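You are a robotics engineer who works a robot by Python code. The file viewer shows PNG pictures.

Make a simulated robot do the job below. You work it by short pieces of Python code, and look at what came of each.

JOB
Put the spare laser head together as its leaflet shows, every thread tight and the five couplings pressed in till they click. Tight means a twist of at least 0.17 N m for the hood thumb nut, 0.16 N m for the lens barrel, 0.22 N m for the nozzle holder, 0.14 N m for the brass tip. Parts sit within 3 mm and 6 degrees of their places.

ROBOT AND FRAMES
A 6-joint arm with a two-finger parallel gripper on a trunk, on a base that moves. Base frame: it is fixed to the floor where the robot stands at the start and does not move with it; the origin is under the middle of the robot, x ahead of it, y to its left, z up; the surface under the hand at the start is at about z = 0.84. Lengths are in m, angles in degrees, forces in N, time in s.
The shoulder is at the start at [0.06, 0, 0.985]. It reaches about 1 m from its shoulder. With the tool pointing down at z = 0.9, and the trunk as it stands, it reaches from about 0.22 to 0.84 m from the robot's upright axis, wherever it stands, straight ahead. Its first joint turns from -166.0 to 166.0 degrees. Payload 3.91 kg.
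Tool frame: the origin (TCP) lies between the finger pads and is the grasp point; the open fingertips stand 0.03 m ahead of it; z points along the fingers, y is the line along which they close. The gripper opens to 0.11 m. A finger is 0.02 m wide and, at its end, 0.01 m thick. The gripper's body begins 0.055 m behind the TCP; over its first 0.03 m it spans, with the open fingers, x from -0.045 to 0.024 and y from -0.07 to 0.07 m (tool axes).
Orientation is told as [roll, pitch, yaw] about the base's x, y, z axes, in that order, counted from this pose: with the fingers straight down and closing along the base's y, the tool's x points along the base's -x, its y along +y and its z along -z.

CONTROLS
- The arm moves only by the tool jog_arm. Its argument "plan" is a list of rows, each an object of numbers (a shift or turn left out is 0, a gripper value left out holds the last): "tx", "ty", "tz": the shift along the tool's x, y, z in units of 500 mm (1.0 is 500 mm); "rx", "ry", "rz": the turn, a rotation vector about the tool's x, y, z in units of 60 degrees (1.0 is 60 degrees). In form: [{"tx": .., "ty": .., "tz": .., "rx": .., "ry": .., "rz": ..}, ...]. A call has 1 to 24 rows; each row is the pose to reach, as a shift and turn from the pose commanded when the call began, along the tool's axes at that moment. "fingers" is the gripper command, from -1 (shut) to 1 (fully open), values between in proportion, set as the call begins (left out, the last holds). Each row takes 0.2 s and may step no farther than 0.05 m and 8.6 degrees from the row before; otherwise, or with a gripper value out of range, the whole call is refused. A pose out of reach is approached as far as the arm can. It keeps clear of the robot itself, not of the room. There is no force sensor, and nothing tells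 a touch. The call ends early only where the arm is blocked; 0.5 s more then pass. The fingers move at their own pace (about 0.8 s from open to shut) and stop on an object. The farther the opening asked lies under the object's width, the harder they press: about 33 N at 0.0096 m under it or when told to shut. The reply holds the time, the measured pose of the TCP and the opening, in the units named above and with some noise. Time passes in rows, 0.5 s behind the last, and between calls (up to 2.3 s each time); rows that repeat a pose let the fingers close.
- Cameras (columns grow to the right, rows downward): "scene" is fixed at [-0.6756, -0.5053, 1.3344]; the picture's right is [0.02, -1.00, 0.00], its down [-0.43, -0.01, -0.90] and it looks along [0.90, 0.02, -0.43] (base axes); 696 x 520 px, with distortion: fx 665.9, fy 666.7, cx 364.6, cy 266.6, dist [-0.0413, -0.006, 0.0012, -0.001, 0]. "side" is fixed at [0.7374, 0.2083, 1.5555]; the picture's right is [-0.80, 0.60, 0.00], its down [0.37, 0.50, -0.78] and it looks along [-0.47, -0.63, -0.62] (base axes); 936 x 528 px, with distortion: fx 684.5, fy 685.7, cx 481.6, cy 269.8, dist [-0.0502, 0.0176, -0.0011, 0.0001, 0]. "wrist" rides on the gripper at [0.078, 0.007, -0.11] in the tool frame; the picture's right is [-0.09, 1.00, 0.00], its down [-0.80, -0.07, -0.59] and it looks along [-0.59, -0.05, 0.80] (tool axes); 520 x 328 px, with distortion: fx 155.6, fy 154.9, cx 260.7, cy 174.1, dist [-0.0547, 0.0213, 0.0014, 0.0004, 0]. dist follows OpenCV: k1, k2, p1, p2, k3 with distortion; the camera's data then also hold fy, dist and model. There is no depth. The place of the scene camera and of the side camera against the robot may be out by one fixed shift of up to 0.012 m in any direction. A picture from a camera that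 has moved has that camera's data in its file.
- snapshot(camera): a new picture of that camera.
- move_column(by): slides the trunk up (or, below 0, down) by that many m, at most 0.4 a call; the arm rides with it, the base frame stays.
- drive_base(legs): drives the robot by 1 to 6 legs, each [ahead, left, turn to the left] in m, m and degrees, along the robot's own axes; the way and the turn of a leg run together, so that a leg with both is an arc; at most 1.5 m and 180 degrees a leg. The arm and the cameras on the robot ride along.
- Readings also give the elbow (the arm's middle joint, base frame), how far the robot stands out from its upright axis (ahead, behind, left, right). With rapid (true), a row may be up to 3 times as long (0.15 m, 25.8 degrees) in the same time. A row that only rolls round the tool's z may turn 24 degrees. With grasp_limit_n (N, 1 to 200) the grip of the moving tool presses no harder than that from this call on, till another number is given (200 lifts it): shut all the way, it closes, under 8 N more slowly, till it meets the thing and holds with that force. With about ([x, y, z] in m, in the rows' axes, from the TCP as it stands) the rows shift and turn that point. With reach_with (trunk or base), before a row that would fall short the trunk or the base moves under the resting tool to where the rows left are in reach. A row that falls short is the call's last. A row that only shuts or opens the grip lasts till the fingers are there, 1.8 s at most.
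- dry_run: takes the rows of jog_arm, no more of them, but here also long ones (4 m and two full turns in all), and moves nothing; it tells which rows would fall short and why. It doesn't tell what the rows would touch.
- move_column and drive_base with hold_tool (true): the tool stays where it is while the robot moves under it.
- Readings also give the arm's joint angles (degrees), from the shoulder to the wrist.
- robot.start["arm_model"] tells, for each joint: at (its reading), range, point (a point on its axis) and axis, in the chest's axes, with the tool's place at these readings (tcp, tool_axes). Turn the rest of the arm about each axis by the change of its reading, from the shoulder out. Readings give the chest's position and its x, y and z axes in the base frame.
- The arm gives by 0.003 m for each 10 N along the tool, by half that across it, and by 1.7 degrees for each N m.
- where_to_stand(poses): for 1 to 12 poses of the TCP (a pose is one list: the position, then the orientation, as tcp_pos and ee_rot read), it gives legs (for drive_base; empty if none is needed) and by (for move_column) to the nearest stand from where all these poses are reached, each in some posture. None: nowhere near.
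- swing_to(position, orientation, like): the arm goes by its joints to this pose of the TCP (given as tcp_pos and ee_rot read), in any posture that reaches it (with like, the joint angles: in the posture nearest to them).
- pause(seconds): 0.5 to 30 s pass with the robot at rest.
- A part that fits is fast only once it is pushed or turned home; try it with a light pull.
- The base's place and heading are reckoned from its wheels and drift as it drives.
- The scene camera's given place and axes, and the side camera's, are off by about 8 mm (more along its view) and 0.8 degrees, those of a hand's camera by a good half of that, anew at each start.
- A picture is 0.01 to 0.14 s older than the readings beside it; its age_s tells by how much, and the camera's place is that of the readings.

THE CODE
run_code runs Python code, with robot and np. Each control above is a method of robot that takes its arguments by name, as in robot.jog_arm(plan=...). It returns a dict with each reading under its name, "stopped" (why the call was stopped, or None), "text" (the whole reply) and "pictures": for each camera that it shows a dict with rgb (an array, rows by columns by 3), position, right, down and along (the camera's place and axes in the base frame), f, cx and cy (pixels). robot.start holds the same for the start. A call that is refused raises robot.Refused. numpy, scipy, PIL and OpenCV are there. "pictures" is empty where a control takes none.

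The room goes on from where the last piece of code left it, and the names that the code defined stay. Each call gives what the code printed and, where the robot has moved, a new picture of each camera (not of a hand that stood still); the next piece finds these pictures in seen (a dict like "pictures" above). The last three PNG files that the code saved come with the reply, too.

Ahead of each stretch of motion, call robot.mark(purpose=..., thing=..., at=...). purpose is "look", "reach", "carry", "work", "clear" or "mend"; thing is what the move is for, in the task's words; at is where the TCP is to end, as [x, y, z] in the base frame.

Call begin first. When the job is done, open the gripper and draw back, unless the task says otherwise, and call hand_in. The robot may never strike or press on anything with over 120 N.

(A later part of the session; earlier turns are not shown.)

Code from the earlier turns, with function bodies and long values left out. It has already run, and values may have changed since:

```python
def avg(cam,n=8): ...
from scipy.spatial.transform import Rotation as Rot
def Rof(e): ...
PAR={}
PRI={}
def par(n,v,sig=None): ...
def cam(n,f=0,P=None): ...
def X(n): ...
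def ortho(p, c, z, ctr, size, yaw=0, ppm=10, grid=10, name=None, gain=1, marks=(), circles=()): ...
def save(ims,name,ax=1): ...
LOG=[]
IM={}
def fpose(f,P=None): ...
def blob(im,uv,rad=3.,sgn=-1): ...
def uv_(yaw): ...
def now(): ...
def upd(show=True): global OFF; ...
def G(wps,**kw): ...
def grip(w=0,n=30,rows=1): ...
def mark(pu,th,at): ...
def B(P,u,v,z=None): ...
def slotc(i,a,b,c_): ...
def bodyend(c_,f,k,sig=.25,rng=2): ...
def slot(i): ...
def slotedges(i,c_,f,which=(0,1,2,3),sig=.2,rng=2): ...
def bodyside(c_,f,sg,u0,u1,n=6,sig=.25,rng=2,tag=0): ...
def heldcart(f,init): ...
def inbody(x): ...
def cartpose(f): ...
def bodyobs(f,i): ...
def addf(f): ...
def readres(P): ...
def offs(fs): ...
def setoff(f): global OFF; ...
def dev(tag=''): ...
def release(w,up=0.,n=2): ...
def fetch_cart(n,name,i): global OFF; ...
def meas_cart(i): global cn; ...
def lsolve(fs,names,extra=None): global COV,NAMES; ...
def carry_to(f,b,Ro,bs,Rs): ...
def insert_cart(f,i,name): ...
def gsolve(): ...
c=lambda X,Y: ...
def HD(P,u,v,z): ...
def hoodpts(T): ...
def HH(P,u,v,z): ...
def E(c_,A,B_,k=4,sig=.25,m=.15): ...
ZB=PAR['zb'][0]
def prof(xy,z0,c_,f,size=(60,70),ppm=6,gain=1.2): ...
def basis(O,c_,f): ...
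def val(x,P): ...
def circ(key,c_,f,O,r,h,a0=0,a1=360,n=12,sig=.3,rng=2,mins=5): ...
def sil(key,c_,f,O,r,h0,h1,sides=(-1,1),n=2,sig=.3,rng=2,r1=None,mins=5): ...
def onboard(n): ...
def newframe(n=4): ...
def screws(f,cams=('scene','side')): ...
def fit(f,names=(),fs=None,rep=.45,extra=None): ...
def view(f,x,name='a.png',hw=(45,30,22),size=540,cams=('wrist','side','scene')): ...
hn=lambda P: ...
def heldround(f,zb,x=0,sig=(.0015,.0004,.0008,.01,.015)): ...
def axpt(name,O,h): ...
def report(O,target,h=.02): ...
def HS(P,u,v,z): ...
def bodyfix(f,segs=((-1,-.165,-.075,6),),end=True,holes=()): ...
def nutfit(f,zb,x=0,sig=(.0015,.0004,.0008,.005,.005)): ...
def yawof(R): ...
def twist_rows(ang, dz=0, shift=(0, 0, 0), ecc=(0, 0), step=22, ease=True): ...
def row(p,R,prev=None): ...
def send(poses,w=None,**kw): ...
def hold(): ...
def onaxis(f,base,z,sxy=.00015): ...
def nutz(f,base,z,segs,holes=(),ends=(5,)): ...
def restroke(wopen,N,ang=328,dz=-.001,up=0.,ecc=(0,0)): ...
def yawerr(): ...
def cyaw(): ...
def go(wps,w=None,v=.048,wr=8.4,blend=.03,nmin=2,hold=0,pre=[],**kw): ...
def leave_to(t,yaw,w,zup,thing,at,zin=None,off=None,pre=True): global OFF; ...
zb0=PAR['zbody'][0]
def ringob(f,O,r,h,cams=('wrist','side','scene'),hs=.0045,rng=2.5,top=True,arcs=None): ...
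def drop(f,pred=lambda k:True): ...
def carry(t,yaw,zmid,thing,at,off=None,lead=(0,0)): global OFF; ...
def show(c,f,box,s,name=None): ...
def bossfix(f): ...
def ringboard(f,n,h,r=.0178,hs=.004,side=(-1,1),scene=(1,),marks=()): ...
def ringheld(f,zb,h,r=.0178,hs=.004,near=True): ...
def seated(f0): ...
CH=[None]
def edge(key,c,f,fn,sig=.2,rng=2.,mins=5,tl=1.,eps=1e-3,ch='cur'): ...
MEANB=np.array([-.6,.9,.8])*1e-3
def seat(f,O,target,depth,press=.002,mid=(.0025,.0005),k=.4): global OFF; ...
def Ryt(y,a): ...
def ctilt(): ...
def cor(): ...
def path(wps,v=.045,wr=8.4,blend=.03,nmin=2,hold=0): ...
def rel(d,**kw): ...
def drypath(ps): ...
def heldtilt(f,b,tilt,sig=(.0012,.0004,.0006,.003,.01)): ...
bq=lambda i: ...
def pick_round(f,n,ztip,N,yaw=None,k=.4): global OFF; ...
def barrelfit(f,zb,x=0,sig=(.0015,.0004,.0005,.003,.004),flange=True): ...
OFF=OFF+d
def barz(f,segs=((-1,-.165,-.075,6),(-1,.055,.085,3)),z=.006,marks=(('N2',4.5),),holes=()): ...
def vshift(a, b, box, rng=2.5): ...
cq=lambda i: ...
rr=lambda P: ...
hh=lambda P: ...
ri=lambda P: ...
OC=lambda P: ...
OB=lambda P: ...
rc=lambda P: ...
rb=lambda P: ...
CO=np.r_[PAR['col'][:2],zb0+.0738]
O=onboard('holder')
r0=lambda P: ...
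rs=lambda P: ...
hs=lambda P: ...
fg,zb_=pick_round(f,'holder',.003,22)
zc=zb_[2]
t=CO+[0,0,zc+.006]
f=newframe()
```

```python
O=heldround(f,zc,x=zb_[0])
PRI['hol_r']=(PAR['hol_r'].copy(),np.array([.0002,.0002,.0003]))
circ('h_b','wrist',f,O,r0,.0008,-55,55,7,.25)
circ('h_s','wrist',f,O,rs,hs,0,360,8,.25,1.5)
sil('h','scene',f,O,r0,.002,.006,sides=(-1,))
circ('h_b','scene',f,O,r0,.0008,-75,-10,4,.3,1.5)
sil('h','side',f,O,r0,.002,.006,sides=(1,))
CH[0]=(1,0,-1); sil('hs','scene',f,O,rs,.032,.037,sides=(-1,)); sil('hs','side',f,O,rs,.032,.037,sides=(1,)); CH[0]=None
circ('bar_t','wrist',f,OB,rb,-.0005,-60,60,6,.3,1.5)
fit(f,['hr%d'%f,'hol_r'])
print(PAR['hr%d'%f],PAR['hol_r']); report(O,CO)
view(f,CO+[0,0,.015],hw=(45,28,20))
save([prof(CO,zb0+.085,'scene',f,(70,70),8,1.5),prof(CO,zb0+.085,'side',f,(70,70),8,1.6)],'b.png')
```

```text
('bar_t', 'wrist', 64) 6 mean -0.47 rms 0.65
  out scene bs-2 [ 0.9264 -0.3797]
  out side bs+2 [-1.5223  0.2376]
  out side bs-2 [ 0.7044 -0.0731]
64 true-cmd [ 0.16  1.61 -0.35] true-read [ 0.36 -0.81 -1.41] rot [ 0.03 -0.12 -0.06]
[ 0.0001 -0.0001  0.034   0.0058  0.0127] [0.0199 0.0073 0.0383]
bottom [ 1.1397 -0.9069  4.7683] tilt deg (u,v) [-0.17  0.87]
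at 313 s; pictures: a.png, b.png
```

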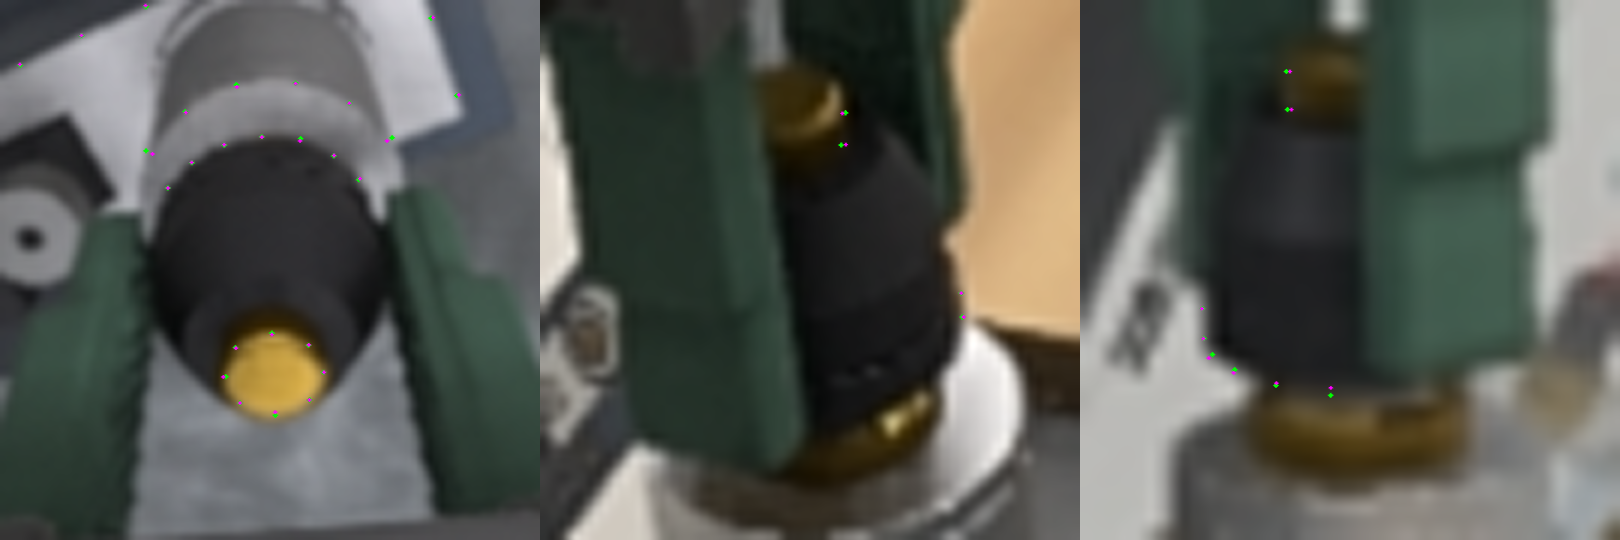

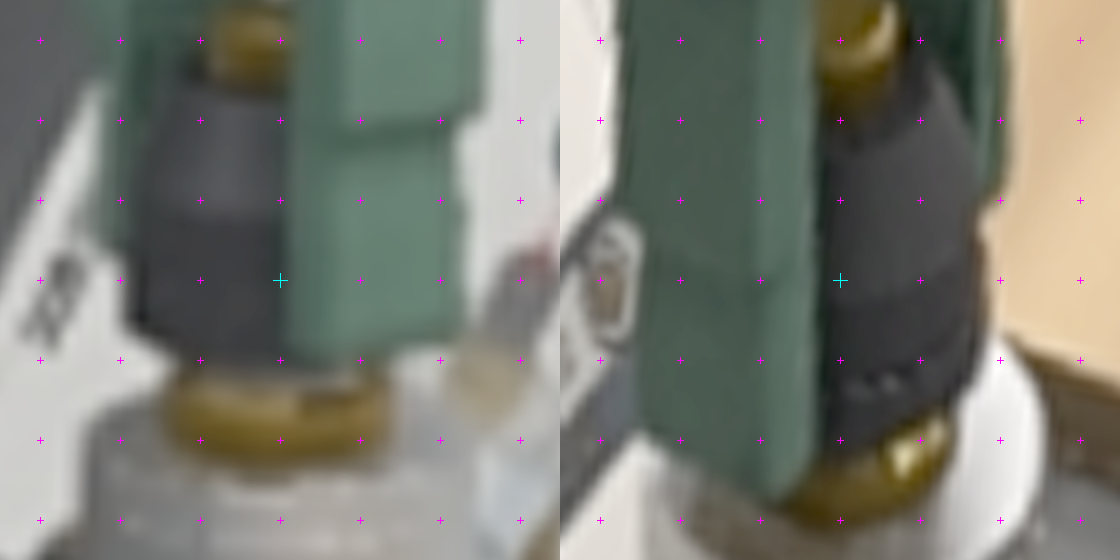

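```python
f0=f
mark('carry','nozzle holder',CO+[0,0,zc-.003])
seat(f,O,CO,.0035,press=.0012,mid=(.003,.001),k=.3)
f=newframe(); screws(f); bodyfix(f,segs=((-1,-.165,-.075,6),(-1,.055,.085,3))); fit(f)
p,R=fpose(f); b=p+R@PAR['hr%d'%f0][:3]; print('bottom vs collar top',inbody(b)-inbody(CO))
save([prof(CO,zb0+.085,'scene',f,(70,70),8,1.5),prof(CO,zb0+.085,'side',f,(70,70),8,1.6)],'b.png')
view(f,CO+[0,0,.015],hw=(45,28,20))
```

```text
OFF [ 0.1594  1.6078 -0.3485]
t314.4 tcp [ 0.4545 -0.4065  1.0231] rot [-0.1, -0.1, 125.0] err mm [-0.   1.8  1.2] deg [ 0.14 -0.02 -0.  ] w 0.039 j7 -164.3 chest z 0.9846 
    dev mm [0.56 1.2  0.  ]
frame 65 cam-derived [ 0.4551 -0.4044  1.0197] [ -0.0707  -0.0595 124.8486]
  out scene bs-2 [1.1343 0.1812]
65 true-cmd [ 0.17  1.26 -0.18] true-read [ 0.2  -0.53 -1.41] rot [ 0.11 -0.04 -0.04]
bottom vs collar top [ 0.0508 -0.2086 -4.5312]
at 314 s; pictures: scene, wrist, side, b.png, a.png
```

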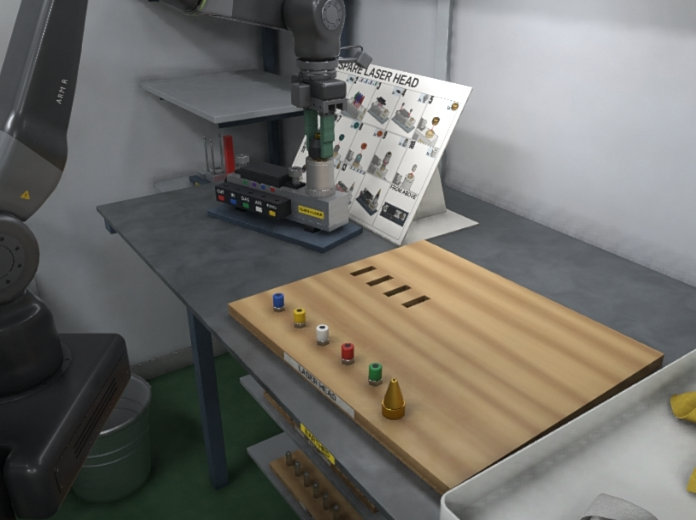

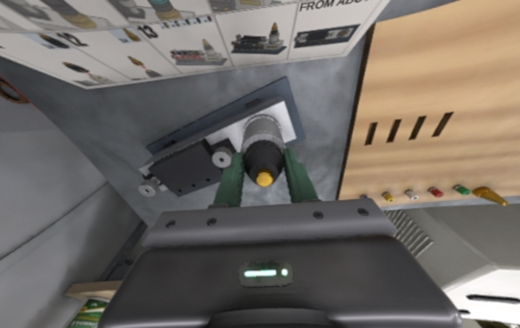

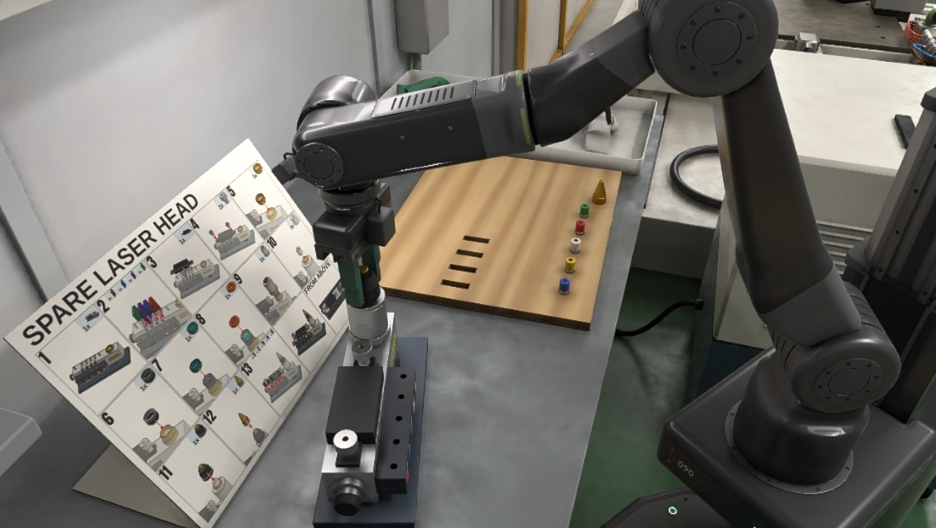

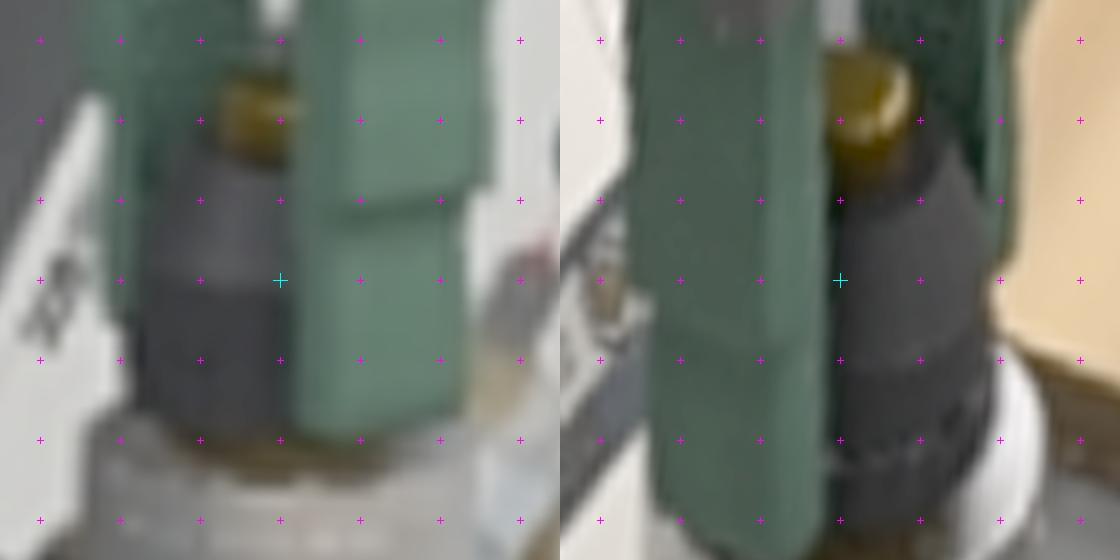

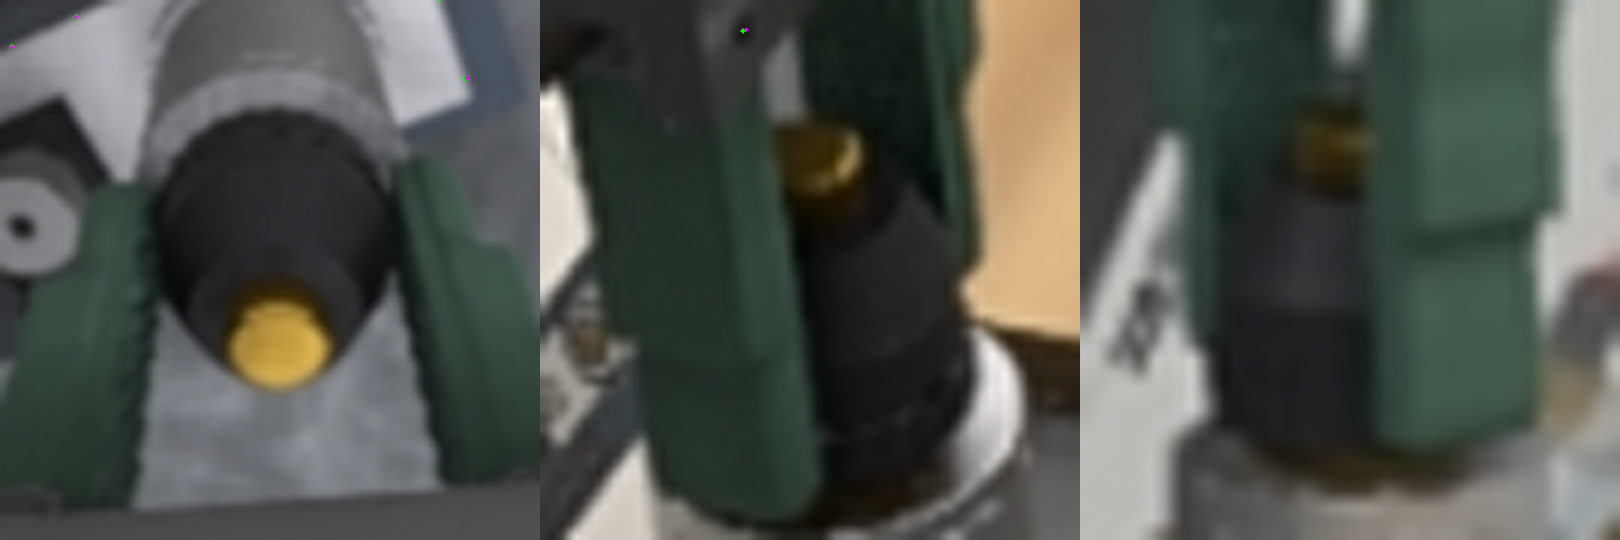

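```python
setoff(f); OFF=OFF+.3*(MEANB-OFF)*[0,0,1]
mark('work','nozzle holder',CO+[0,0,zc-.007])
s0=avg('scene',4); d0=avg('side',4)
send(twist_rows(328,-.0016,step=23)); dev(); yawerr()
f=newframe(); screws(f); fit(f)
save([prof(CO,zb0+.085,'scene',f,(70,70),8,1.5),prof(CO,zb0+.085,'side',f,(70,70),8,1.6)],'b.png')
view(f,CO+[0,0,.015],hw=(45,28,20))
```

```text
OFF [ 0.1741  1.2605 -0.1794]
t318.0 tcp [ 0.4543 -0.4063  1.0216] rot [-0.3, 0.0, 157.2] err mm [-0.2  2.   1.3] deg [ 0.28 -0.12  0.2 ] w 0.0385 j7 163.5 chest z 0.9846 
    dev mm [0.85 0.63 0.45]
   yaw lag 0.31 0.20 joints [39.3, 37.4, 0.0, 65.5, 0.2, 77.1, 163.5]
frame 66 cam-derived [ 0.4562 -0.4063  1.0198] [ -0.0273   0.0008 157.2646]
66 true-cmd [0.78 1.59 0.32] true-read [ 1.   -0.4  -1.01] rot [ 0.19 -0.06  0.27]
at 318 s; pictures: scene, wrist, side, b.png, a.png
```

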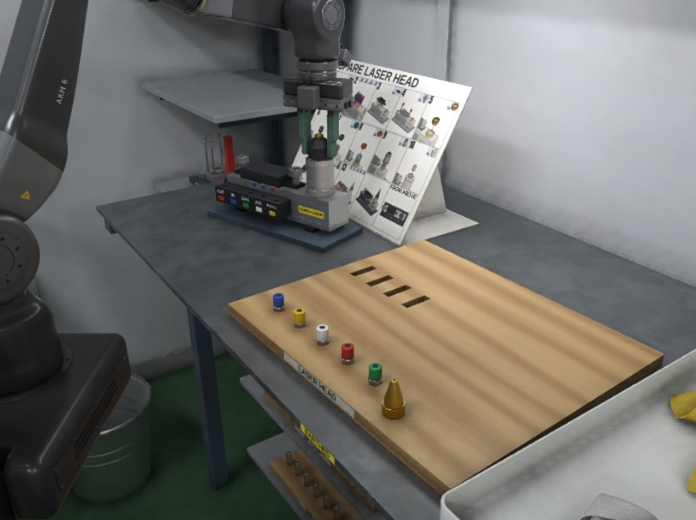

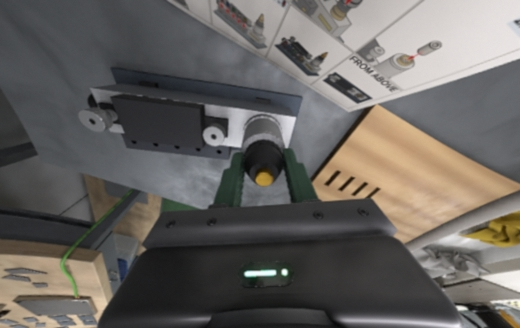

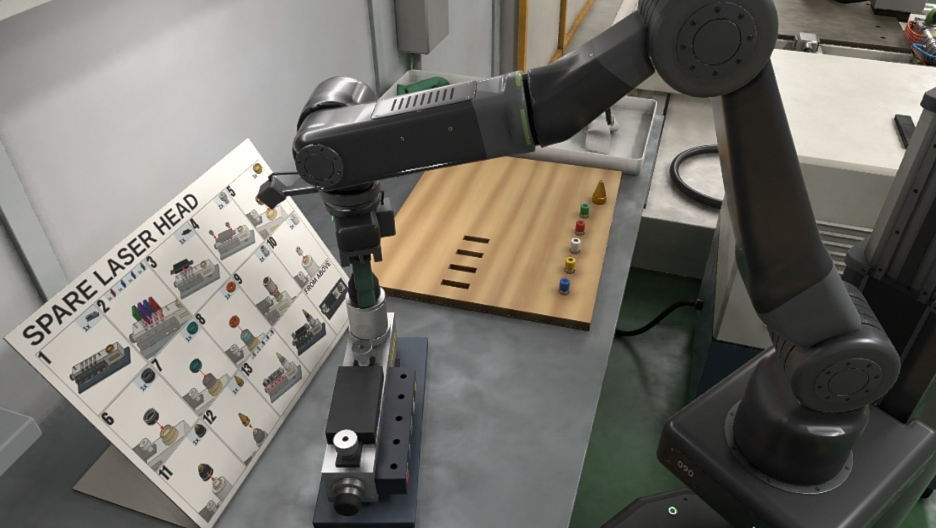

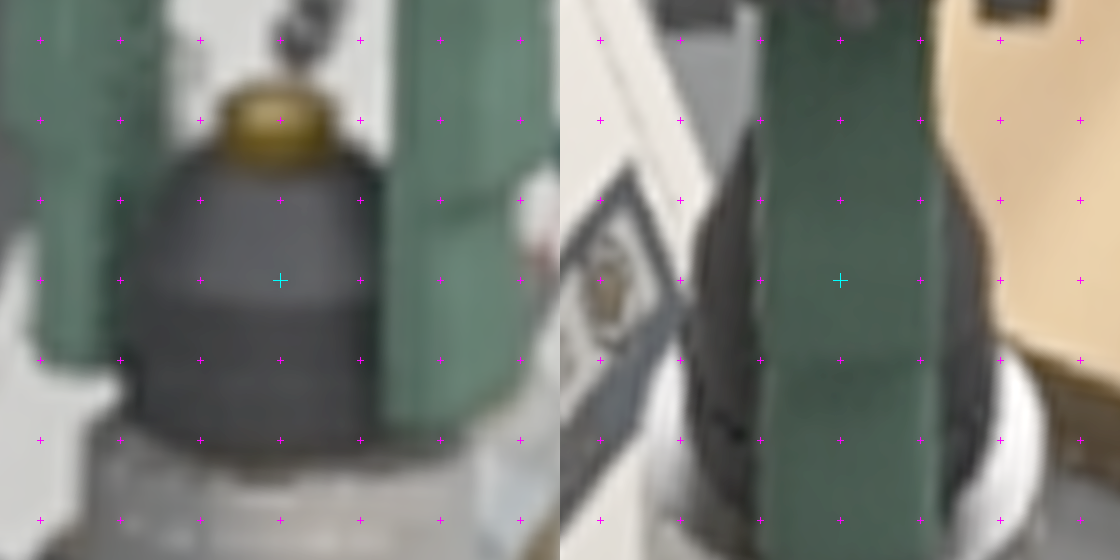

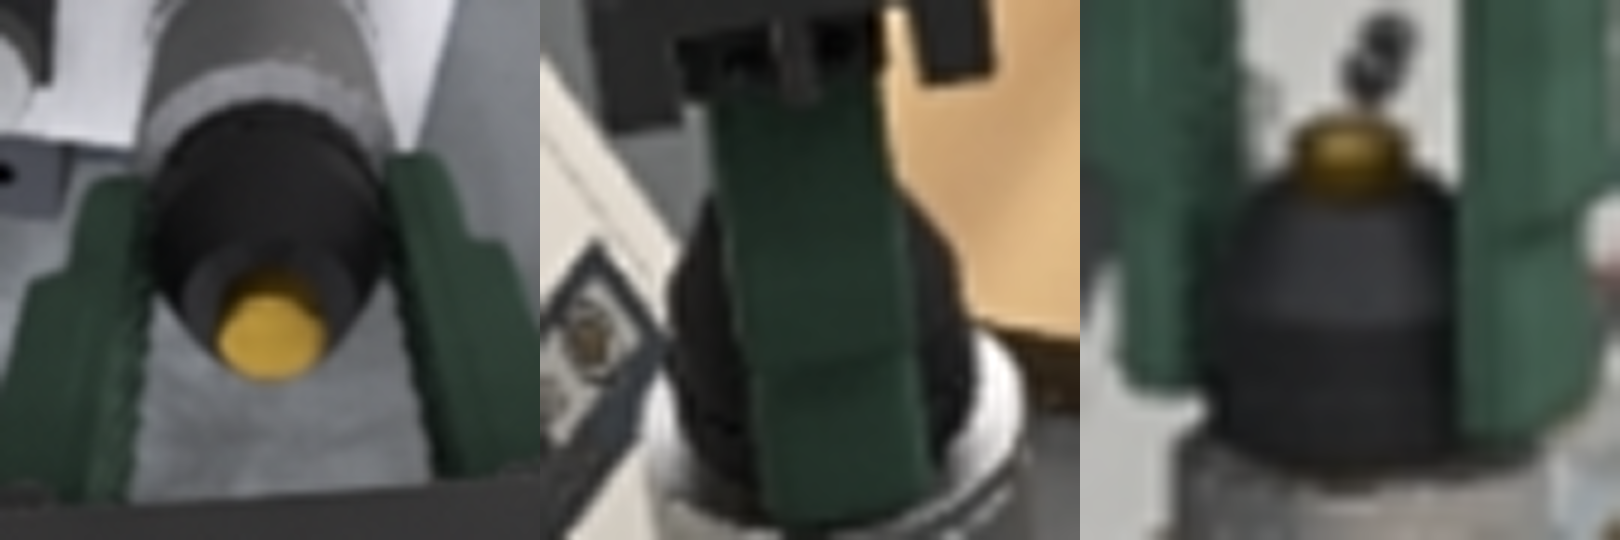

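```python
u=np.round(cam('scene').proj(CO+[0,0,.028])).astype(int); box=(u[0]-6,u[1]-5,u[0]+5,u[1]+16); print(box)
mmpx=1e3*np.linalg.norm(cam('scene').pos-CO)/666/0.96
sA=avg('scene',6)
restroke(.052,22,328,-.0009); lag=yawerr()
sB=avg('scene',6); s,c_=vshift(sA,sB,box); print('advance mm',s*mmpx,c_)
f=newframe(); screws(f); fit(f)
save([prof(CO,zb0+.085,'scene',f,(70,70),8,1.5),prof(CO,zb0+.085,'scene',f-1,(70,70),8,1.5)],'b.png')
```

```text
(np.int64(313), np.int64(133), np.int64(324), np.int64(154))
t322.3 tcp [ 0.4541 -0.4074  1.0203] rot [0.1, -0.1, 125.3] err mm [-0.4  0.9  0. ] deg [0.02 0.14 0.3 ] w 0.0517 j7 -164.5 chest z 0.9847 
t326.9 tcp [ 0.4548 -0.4059  1.0194] rot [0.1, 0.2, 157.2] err mm [0.3 2.4 0. ] deg [-0.17 -0.15  0.2 ] w 0.038 j7 163.6 chest z 0.9851 
    dev mm [ 0.47  1.18 -0.84]
   yaw lag 0.13 0.20 joints [39.2, 37.2, 0.0, 66.1, 0.0, 76.3, 163.6]
advance mm 1.192720860086988 0.9855885
frame 67 cam-derived [ 0.455  -0.4056  1.0176] [  0.1569   0.2543 157.0802]
67 true-cmd [ 0.62  2.02 -0.66] true-read [ 0.34 -0.38 -0.69] rot [-0.15 -0.17  0.16]
at 327 s; pictures: scene, wrist, side, b.png
```

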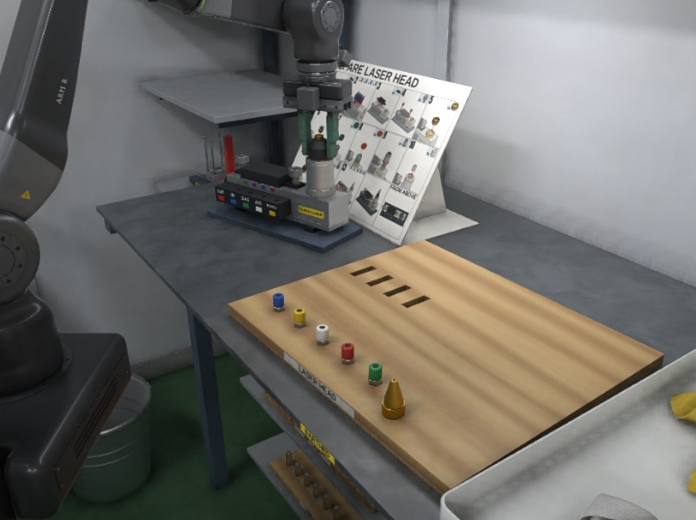

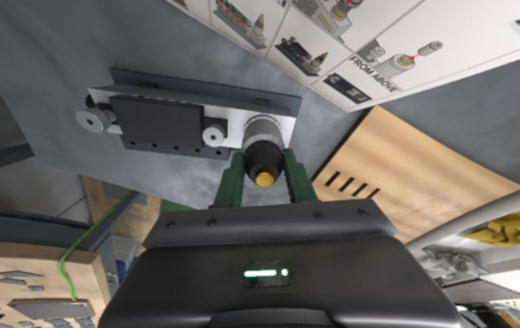

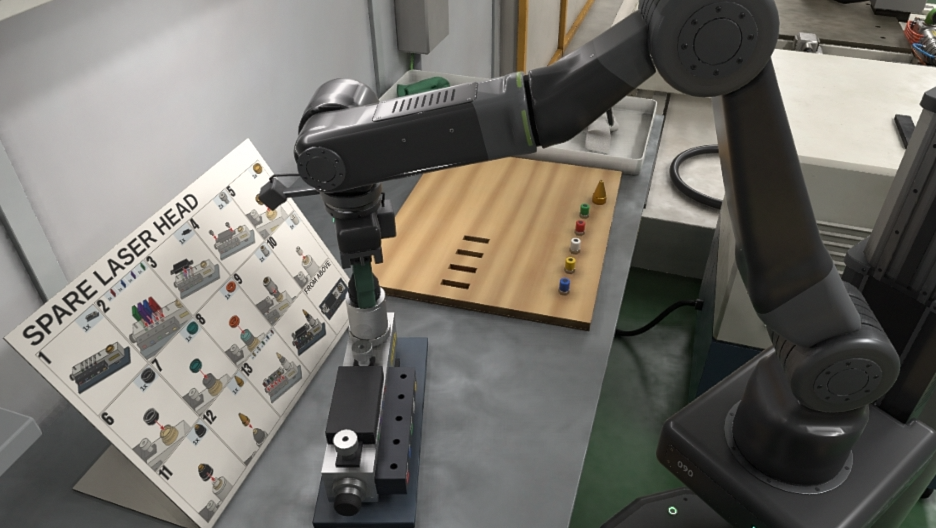

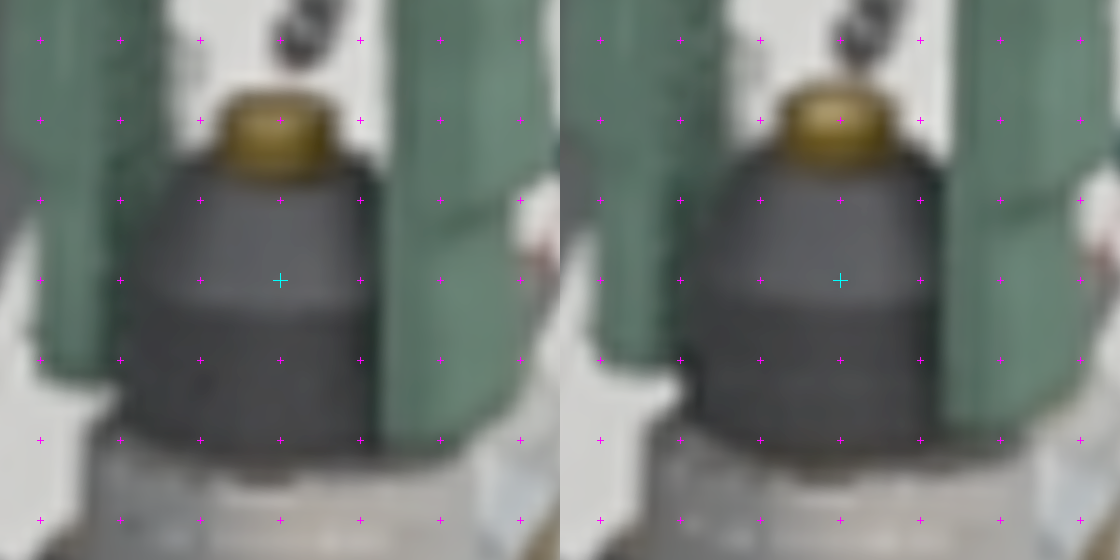

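```python
sA=sB
restroke(.052,23,328,-.0005); lag=yawerr()
sB=avg('scene',6); s,c_=vshift(sA,sB,box); print('advance mm',s*mmpx,c_)
f=newframe(); screws(f); fit(f)
save([prof(CO,zb0+.085,'scene',f,(70,70),8,1.5),prof(CO,zb0+.085,'scene',f-1,(70,70),8,1.5)],'b.png')
```

```text
t330.9 tcp [ 0.4542 -0.408   1.0195] rot [-0.2, 0.0, 125.1] err mm [-0.3  0.3  0.1] deg [ 0.11 -0.16  0.1 ] w 0.0522 j7 -164.5 chest z 0.9852 
t335.4 tcp [ 0.4555 -0.4075  1.0191] rot [-0.3, 0.1, 156.9] err mm [1.  0.8 0.2] deg [ 0.24 -0.21 -0.1 ] w 0.0383 j7 163.7 chest z 0.9851 
    dev mm [ 0.98 -0.11 -0.55]
   yaw lag -0.13 -0.10 joints [39.4, 37.6, 0.0, 65.6, 0.3, 76.8, 163.7]
advance mm 0.7827230644320874 0.9795541
frame 68 cam-derived [ 0.4553 -0.4066  1.0175] [ -0.1424   0.1551 156.8237]
68 true-cmd [ 1.12  1.03 -0.4 ] true-read [ 0.14  0.23 -0.63] rot [ 0.19 -0.21 -0.12]
at 335 s; pictures: scene, wrist, side, b.png
```

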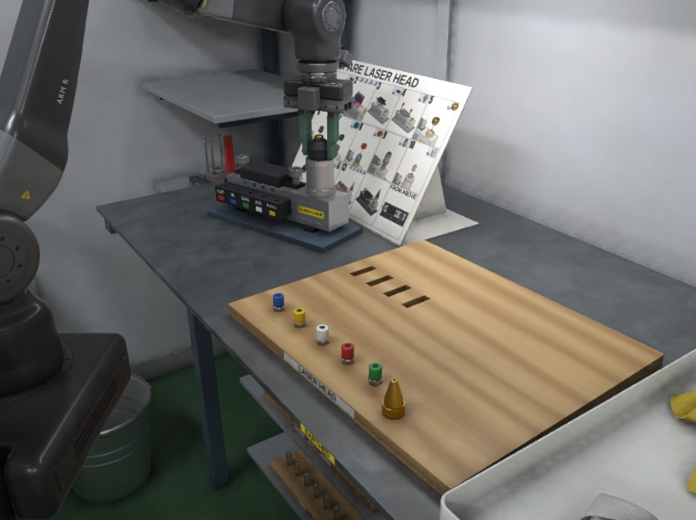

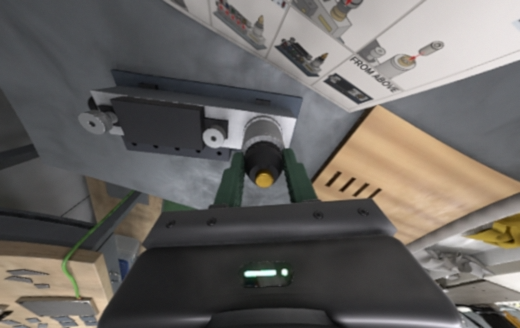

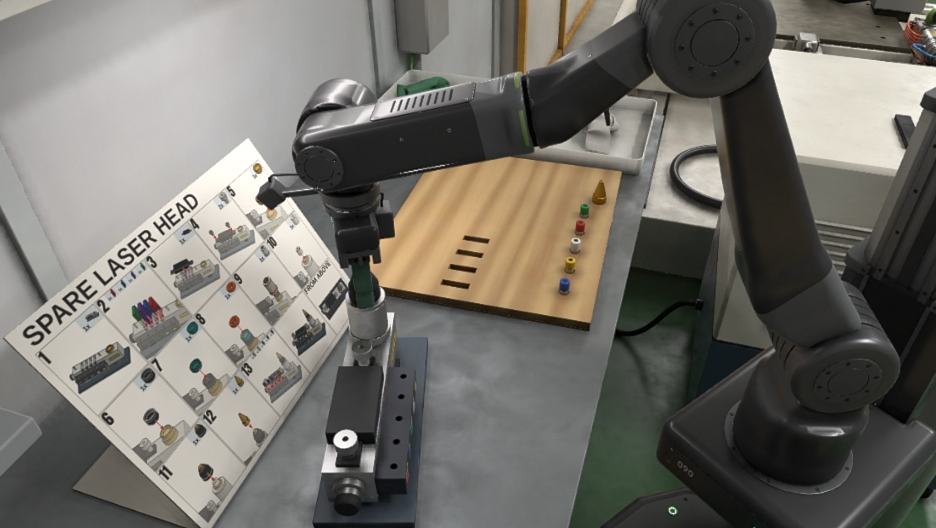

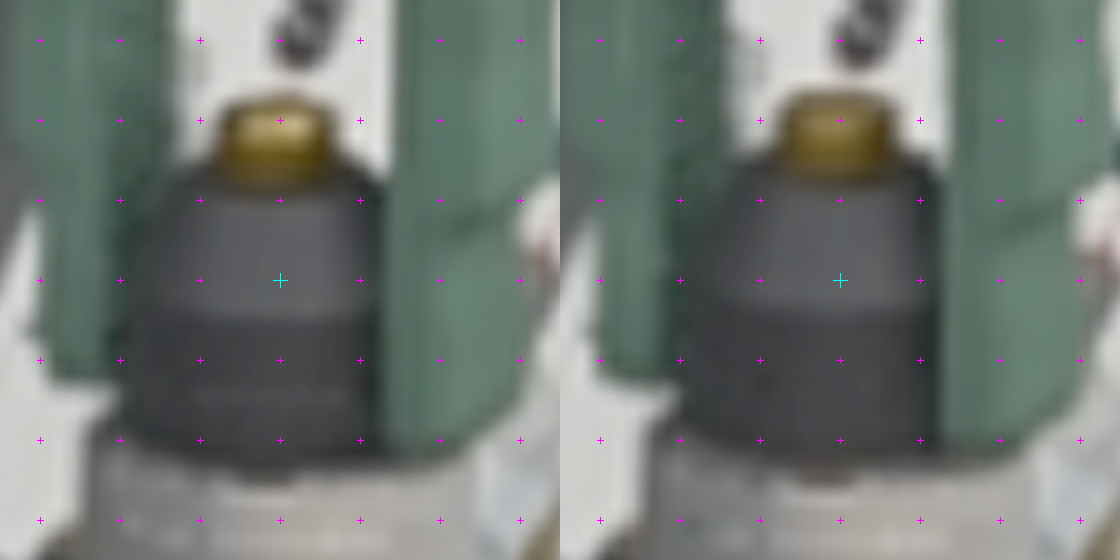

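```python
sA=sB
restroke(.052,24,328,-.0002); lag=yawerr()
sB=avg('scene',6); s,c_=vshift(sA,sB,box); print('advance mm',s*mmpx,c_)
f=newframe(); screws(f); fit(f)
save([prof(CO,zb0+.085,'scene',f,(70,70),8,1.5),prof(CO,zb0+.085,'scene',f-1,(70,70),8,1.5)],'b.png')
for h in ['h_y','h_w','h_g','h_b','h_r']:
    u0=cam('side').proj(X(h)); print(h,np.round(blob(IM[f]['side']['rgb'],u0,3.5)-blob(IM[62]['side']['rgb'],u0,3.5),2),end=' ')
```

```text
t339.3 tcp [ 0.4538 -0.4066  1.0191] rot [0.0, 0.0, 125.1] err mm [-0.7  1.7  0.2] deg [0.  0.  0.1] w 0.0523 j7 -164.5 chest z 0.986 
t343.7 tcp [ 0.4552 -0.4079  1.0199] rot [-0.3, -0.3, 157.3] err mm [0.7 0.4 1.2] deg [0.39 0.16 0.3 ] w 0.0391 j7 163.4 chest z 0.986 
    dev mm [ 0.45 -0.37  0.7 ]
   yaw lag 0.35 0.30 joints [39.3, 37.8, 0.0, 65.3, 0.2, 77.2, 163.4]
advance mm 0.5590879031657779 0.99296635
frame 69 cam-derived [ 0.4545 -0.4067  1.0188] [ -0.0985  -0.2932 157.3055]
69 true-cmd [0.49 1.05 0.36] true-read [-0.18  0.66 -0.88] rot [0.33 0.19 0.33]
h_y [ 0.05 -0.01] h_w [ 0.04 -0.02] h_g [ 0. -0.] h_b [ 0.05 -0.02] h_r [ 0.03 -0.  ]
at 344 s; pictures: scene, wrist, side, b.png
```

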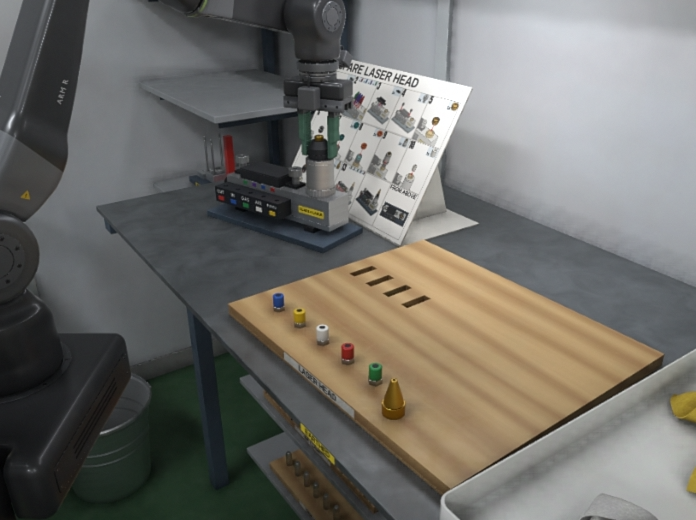

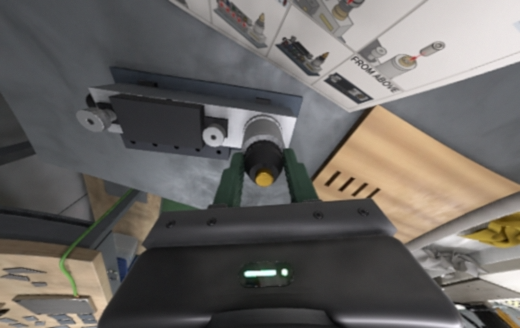

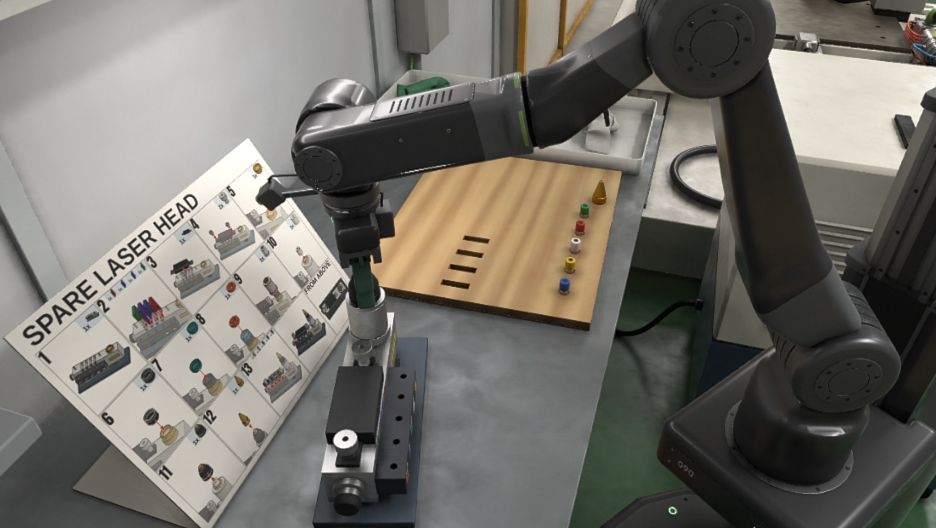

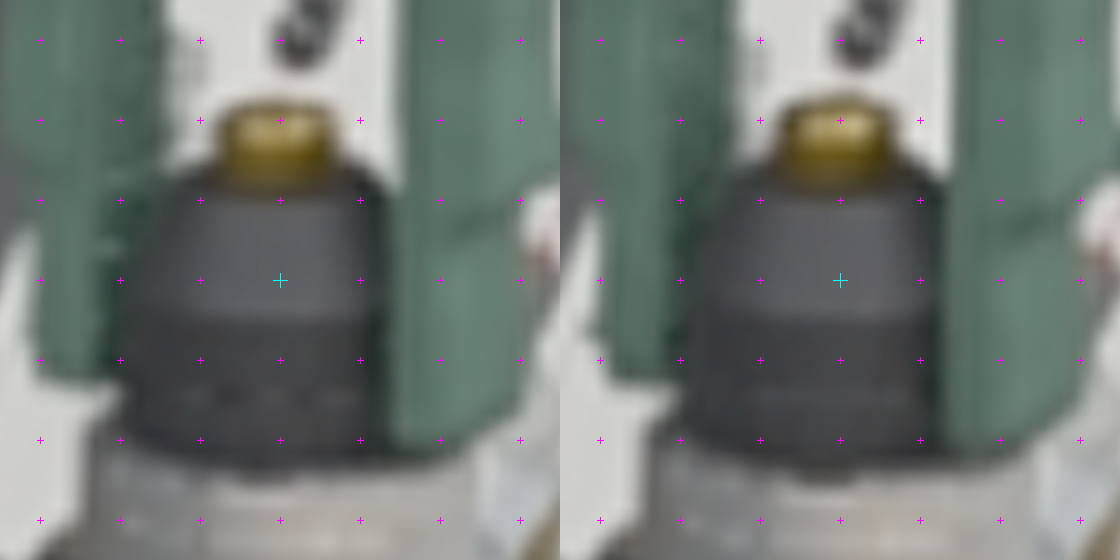

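```python
sA=sB
send(hold()+twist_rows(-100,0,step=23.5),.052)
send(hold()+twist_rows(100,0,step=20),0,grasp_limit_n=29); dev(); lag=yawerr()
sB=avg('scene',6); s,c_=vshift(sA,sB,box); print('advance mm',s*mmpx,c_)
f=newframe(); screws(f); fit(f)
save([prof(CO,zb0+.085,'scene',f,(70,70),8,1.5),prof(CO,zb0+.085,'scene',f-1,(70,70),8,1.5)],'b.png')
for h in ['h_y','h_w','h_g','h_b','h_r']:
    u0=cam('side').proj(X(h)); print(h,np.round(blob(IM[f]['side']['rgb'],u0,3.5)-blob(IM[62]['side']['rgb'],u0,3.5),2),end=' ')
```

```text
t345.9 tcp [ 0.4537 -0.4062  1.0205] rot [-0.1, 0.1, -102.7] err mm [-0.8  2.1  1.8] deg [0.12 0.08 0.3 ] w 0.052 j7 63.5 chest z 0.986 
t349.2 tcp [ 0.454  -0.4058  1.02  ] rot [-0.2, -0.1, 157.1] err mm [-0.5  2.5  1.3] deg [0.22 0.01 0.1 ] w 0.0392 j7 163.7 chest z 0.986 
    dev mm [-0.54  1.32  0.07]
   yaw lag -0.02 0.10 joints [39.3, 37.5, 0.0, 65.7, 0.1, 76.8, 163.7]
advance mm 0.03727252687772239 0.9833996
frame 70 cam-derived [ 0.4537 -0.4054  1.0175] [ -0.0326  -0.1111 156.9359]
70 true-cmd [-0.37  1.79  0.14] true-read [ 0.15 -0.7  -1.19] rot [0.2  0.05 0.03]
h_y [ 0.03 -0.01] h_w [ 0.07 -0.03] h_g [ 0.01 -0.01] h_b [ 0.16 -0.04] h_r [ 0.02 -0.  ]
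at 349 s; pictures: scene, wrist, side, b.png
```

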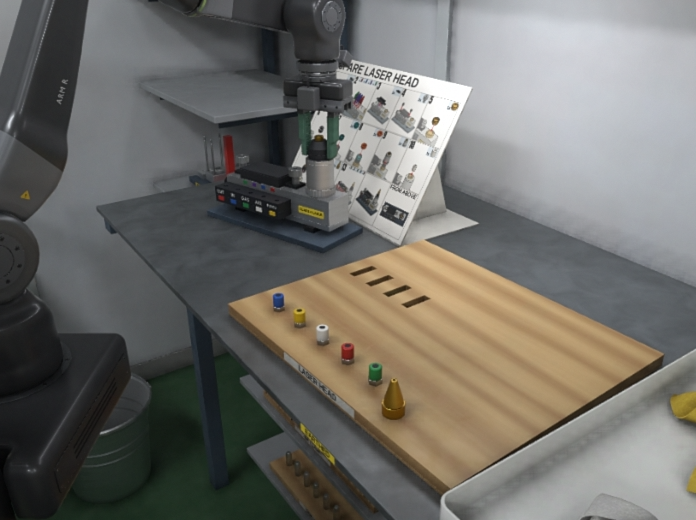

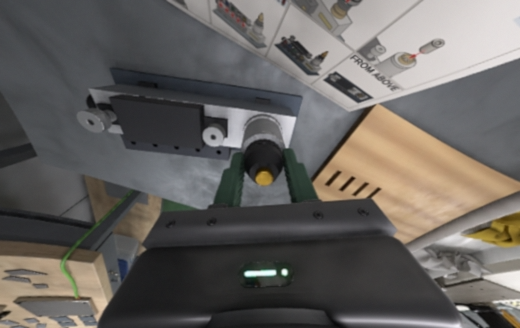

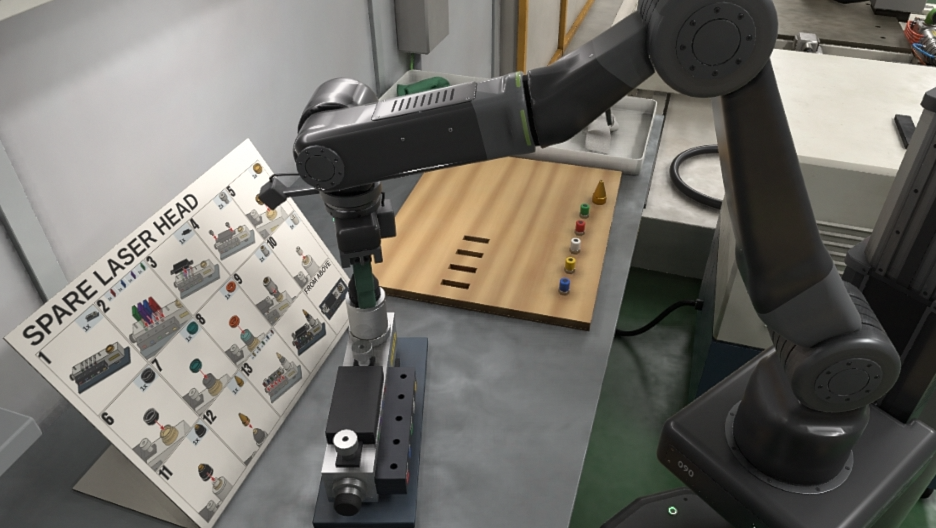

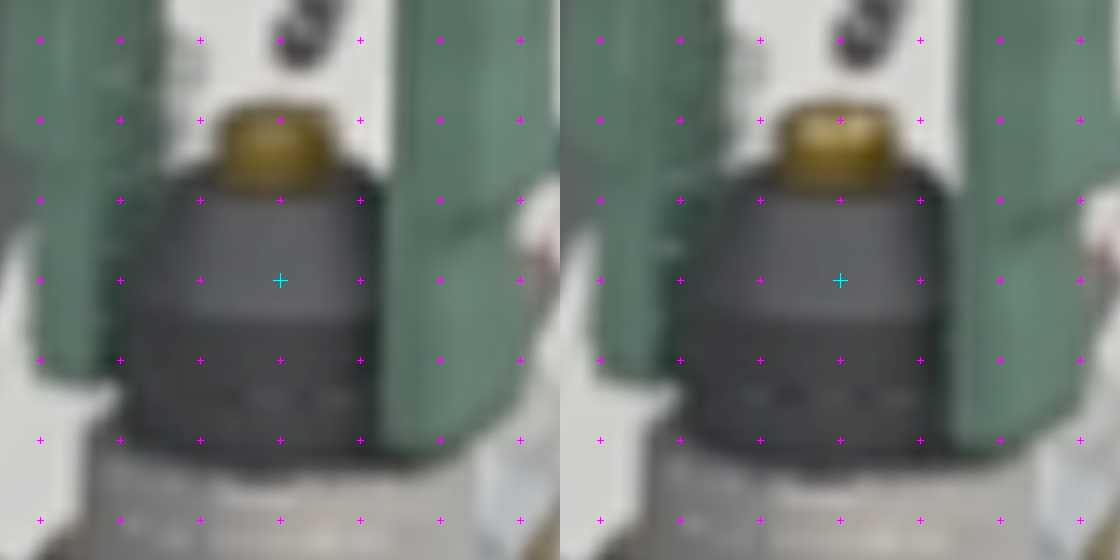

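```python
am=robot.start['arm_model']; print(am if not isinstance(am,dict) else {k:(v if k!='joints' else [j['range'] for j in v]) for k,v in am.items()})
ims=[]
for ff in (68,69,70):
    p,R=fpose(ff)
    ims.append(np.concatenate([ortho(IM[ff]['wrist'],cam('wrist',ff),zb0+.0666+.007,CO,(56,56),0,9,grid=100,gain=2.6),prof(CO,zb0+.075,'side',ff,(56,56),9,2.6)],0))
save(ims,'b.png')
for l in LOG[-12:]:
    r=l['r']; e=Rot.from_matrix(Rof(r['ee_rot'])@l['cR'].T).as_rotvec(degrees=True); print(round(r['clock'],1),np.round(e,2),r['gripper_width'],r['joint angles'])
```

```text
{'at': [53.41, 16.4, 0.0, 78.9, -0.01, 84.7, -53.41], 'range': [[-164.0, 164.0], [-84.0, 118.0], [0.0, 0.0], [2.0, 152.0], [-164.0, 164.0], [-115.0, 115.0], [-172.0, 172.0]], 'point': [[0.0599, 0.0008, -0.1799], [0.0599, 0.001, 0.0001], [0.0816, -0.0281, 0.1239], [0.1036, -0.0575, 0.4268], [0.1692, -0.1459, 0.3665], [0.2623, -0.3805, 0.3441], [0.2623, -0.3806, 0.2741]], 'axis': [[0.0001, -0.001, -1.0], [0.8029, 0.5961, -0.0005], [0.0, 0.0, 0.0], [0.8029, 0.5961, -0.0005], [0.5936, -0.7996, -0.0915], [0.8029, 0.5961, -0.0006], [0.0, -0.0011, -1.0]], 'slides': [False, False, False, False, False, False, False], 'tcp': [0.2623, -0.3807, 0.1391], 'tool_axes': [[-1.0, 0.0, 0.0], [0.0, 1.0, -0.0011], [0.0, -0.0011, -1.0]]}
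308.4 [ 0.06 -0.21 -0.2 ] 0.0389 [85.7, 42.0, 0.0, 81.5, 0.3, 56.6, -75.7]
313.2 [ 0.06 -0.08  0.  ] 0.0389 [39.1, 37.0, 0.0, 64.5, 0.1, 78.4, -164.1]
314.4 [ 0.14 -0.02 -0.  ] 0.039 [39.3, 37.5, 0.0, 65.3, 0.2, 77.2, -164.3]
318.0 [ 0.28 -0.12  0.2 ] 0.0385 [39.3, 37.4, 0.0, 65.5, 0.2, 77.1, 163.5]
322.3 [0.02 0.14 0.3 ] 0.0517 [39.2, 37.5, 0.0, 65.6, -0.1, 77.0, -164.5]
326.9 [-0.17 -0.15  0.2 ] 0.038 [39.2, 37.2, 0.0, 66.1, 0.0, 76.3, 163.6]
330.9 [ 0.11 -0.16  0.1 ] 0.0522 [39.3, 37.5, 0.0, 65.5, 0.2, 76.8, -164.5]
335.4 [ 0.24 -0.21 -0.1 ] 0.0383 [39.4, 37.6, 0.0, 65.6, 0.3, 76.8, 163.7]
339.3 [0.  0.  0.1] 0.0523 [39.3, 37.4, 0.0, 65.8, 0.0, 76.7, -164.5]
343.7 [0.39 0.16 0.3 ] 0.0391 [39.3, 37.8, 0.0, 65.3, 0.2, 77.2, 163.4]
345.9 [0.12 0.08 0.3 ] 0.052 [39.3, 37.5, 0.0, 65.7, -0.1, 76.9, 63.5]
349.2 [0.22 0.01 0.1 ] 0.0392 [39.3, 37.5, 0.0, 65.7, 0.1, 76.8, 163.7]
at 349 s; pictures: b.png
```

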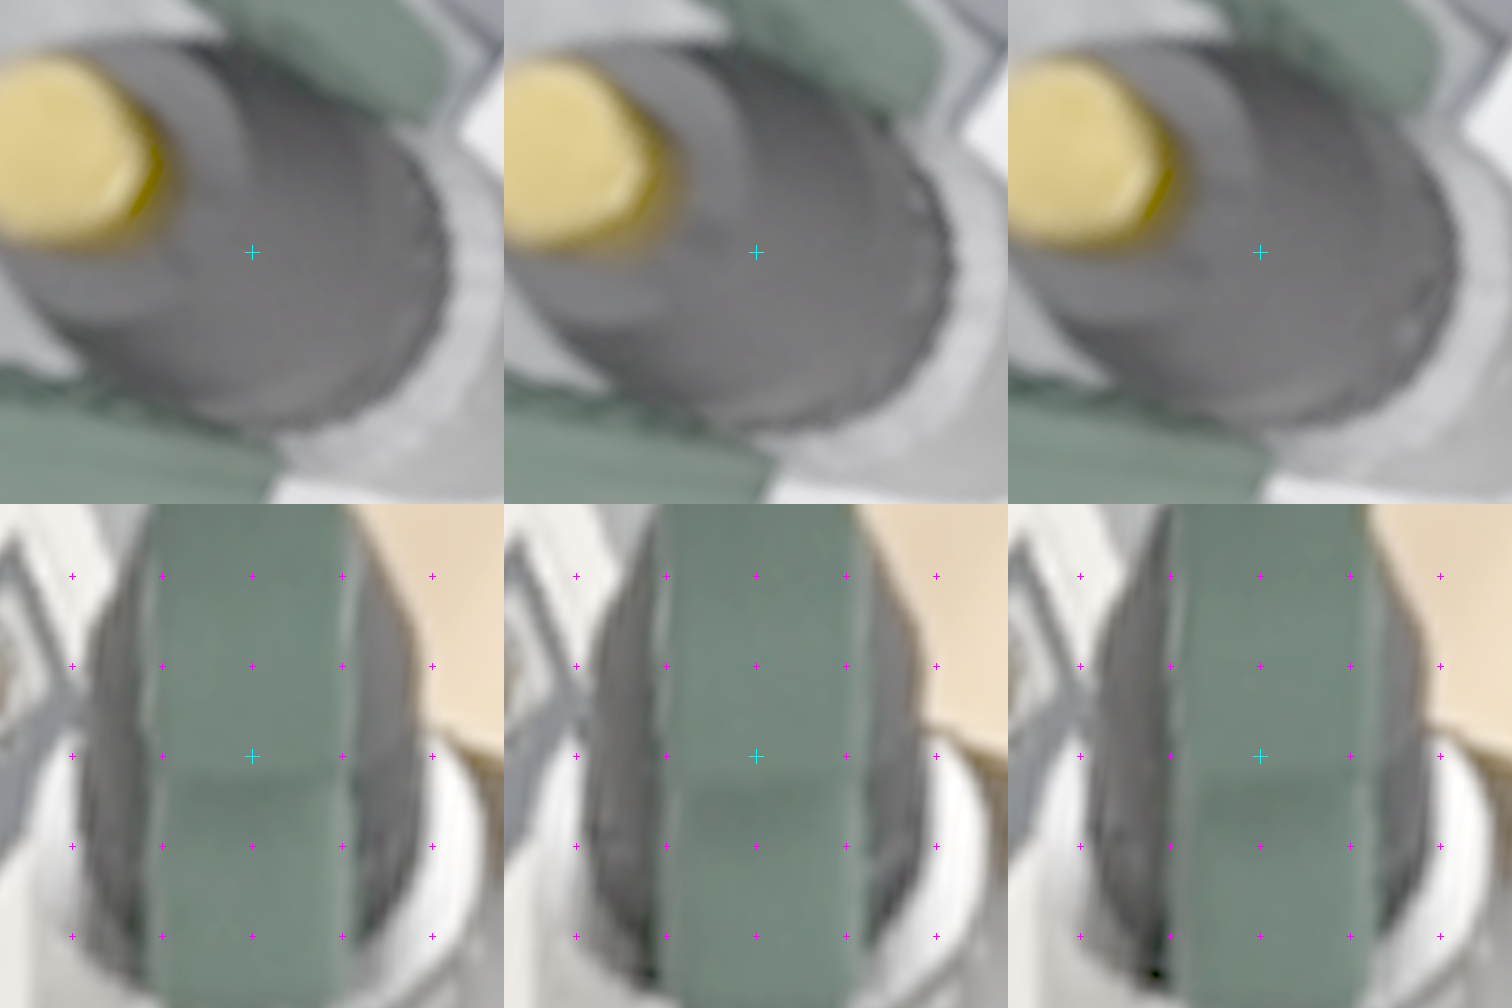

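```python
send(twist_rows(3.5,0,step=5,ease=False)); dev(); yawerr()
```

```text
t349.7 tcp [ 0.4543 -0.4059  1.02  ] rot [-0.2, -0.1, 153.4] err mm [-0.2  2.4  1.3] deg [ 0.22  0.   -0.1 ] w 0.0384 j7 167.3 chest z 0.986 
    dev mm [0.04 1.19 0.85]
   yaw lag -0.07 -0.10 joints [39.3, 37.5, 0.0, 65.7, 0.1, 76.8, 167.3]
at 350 s; pictures: scene, wrist, side
```

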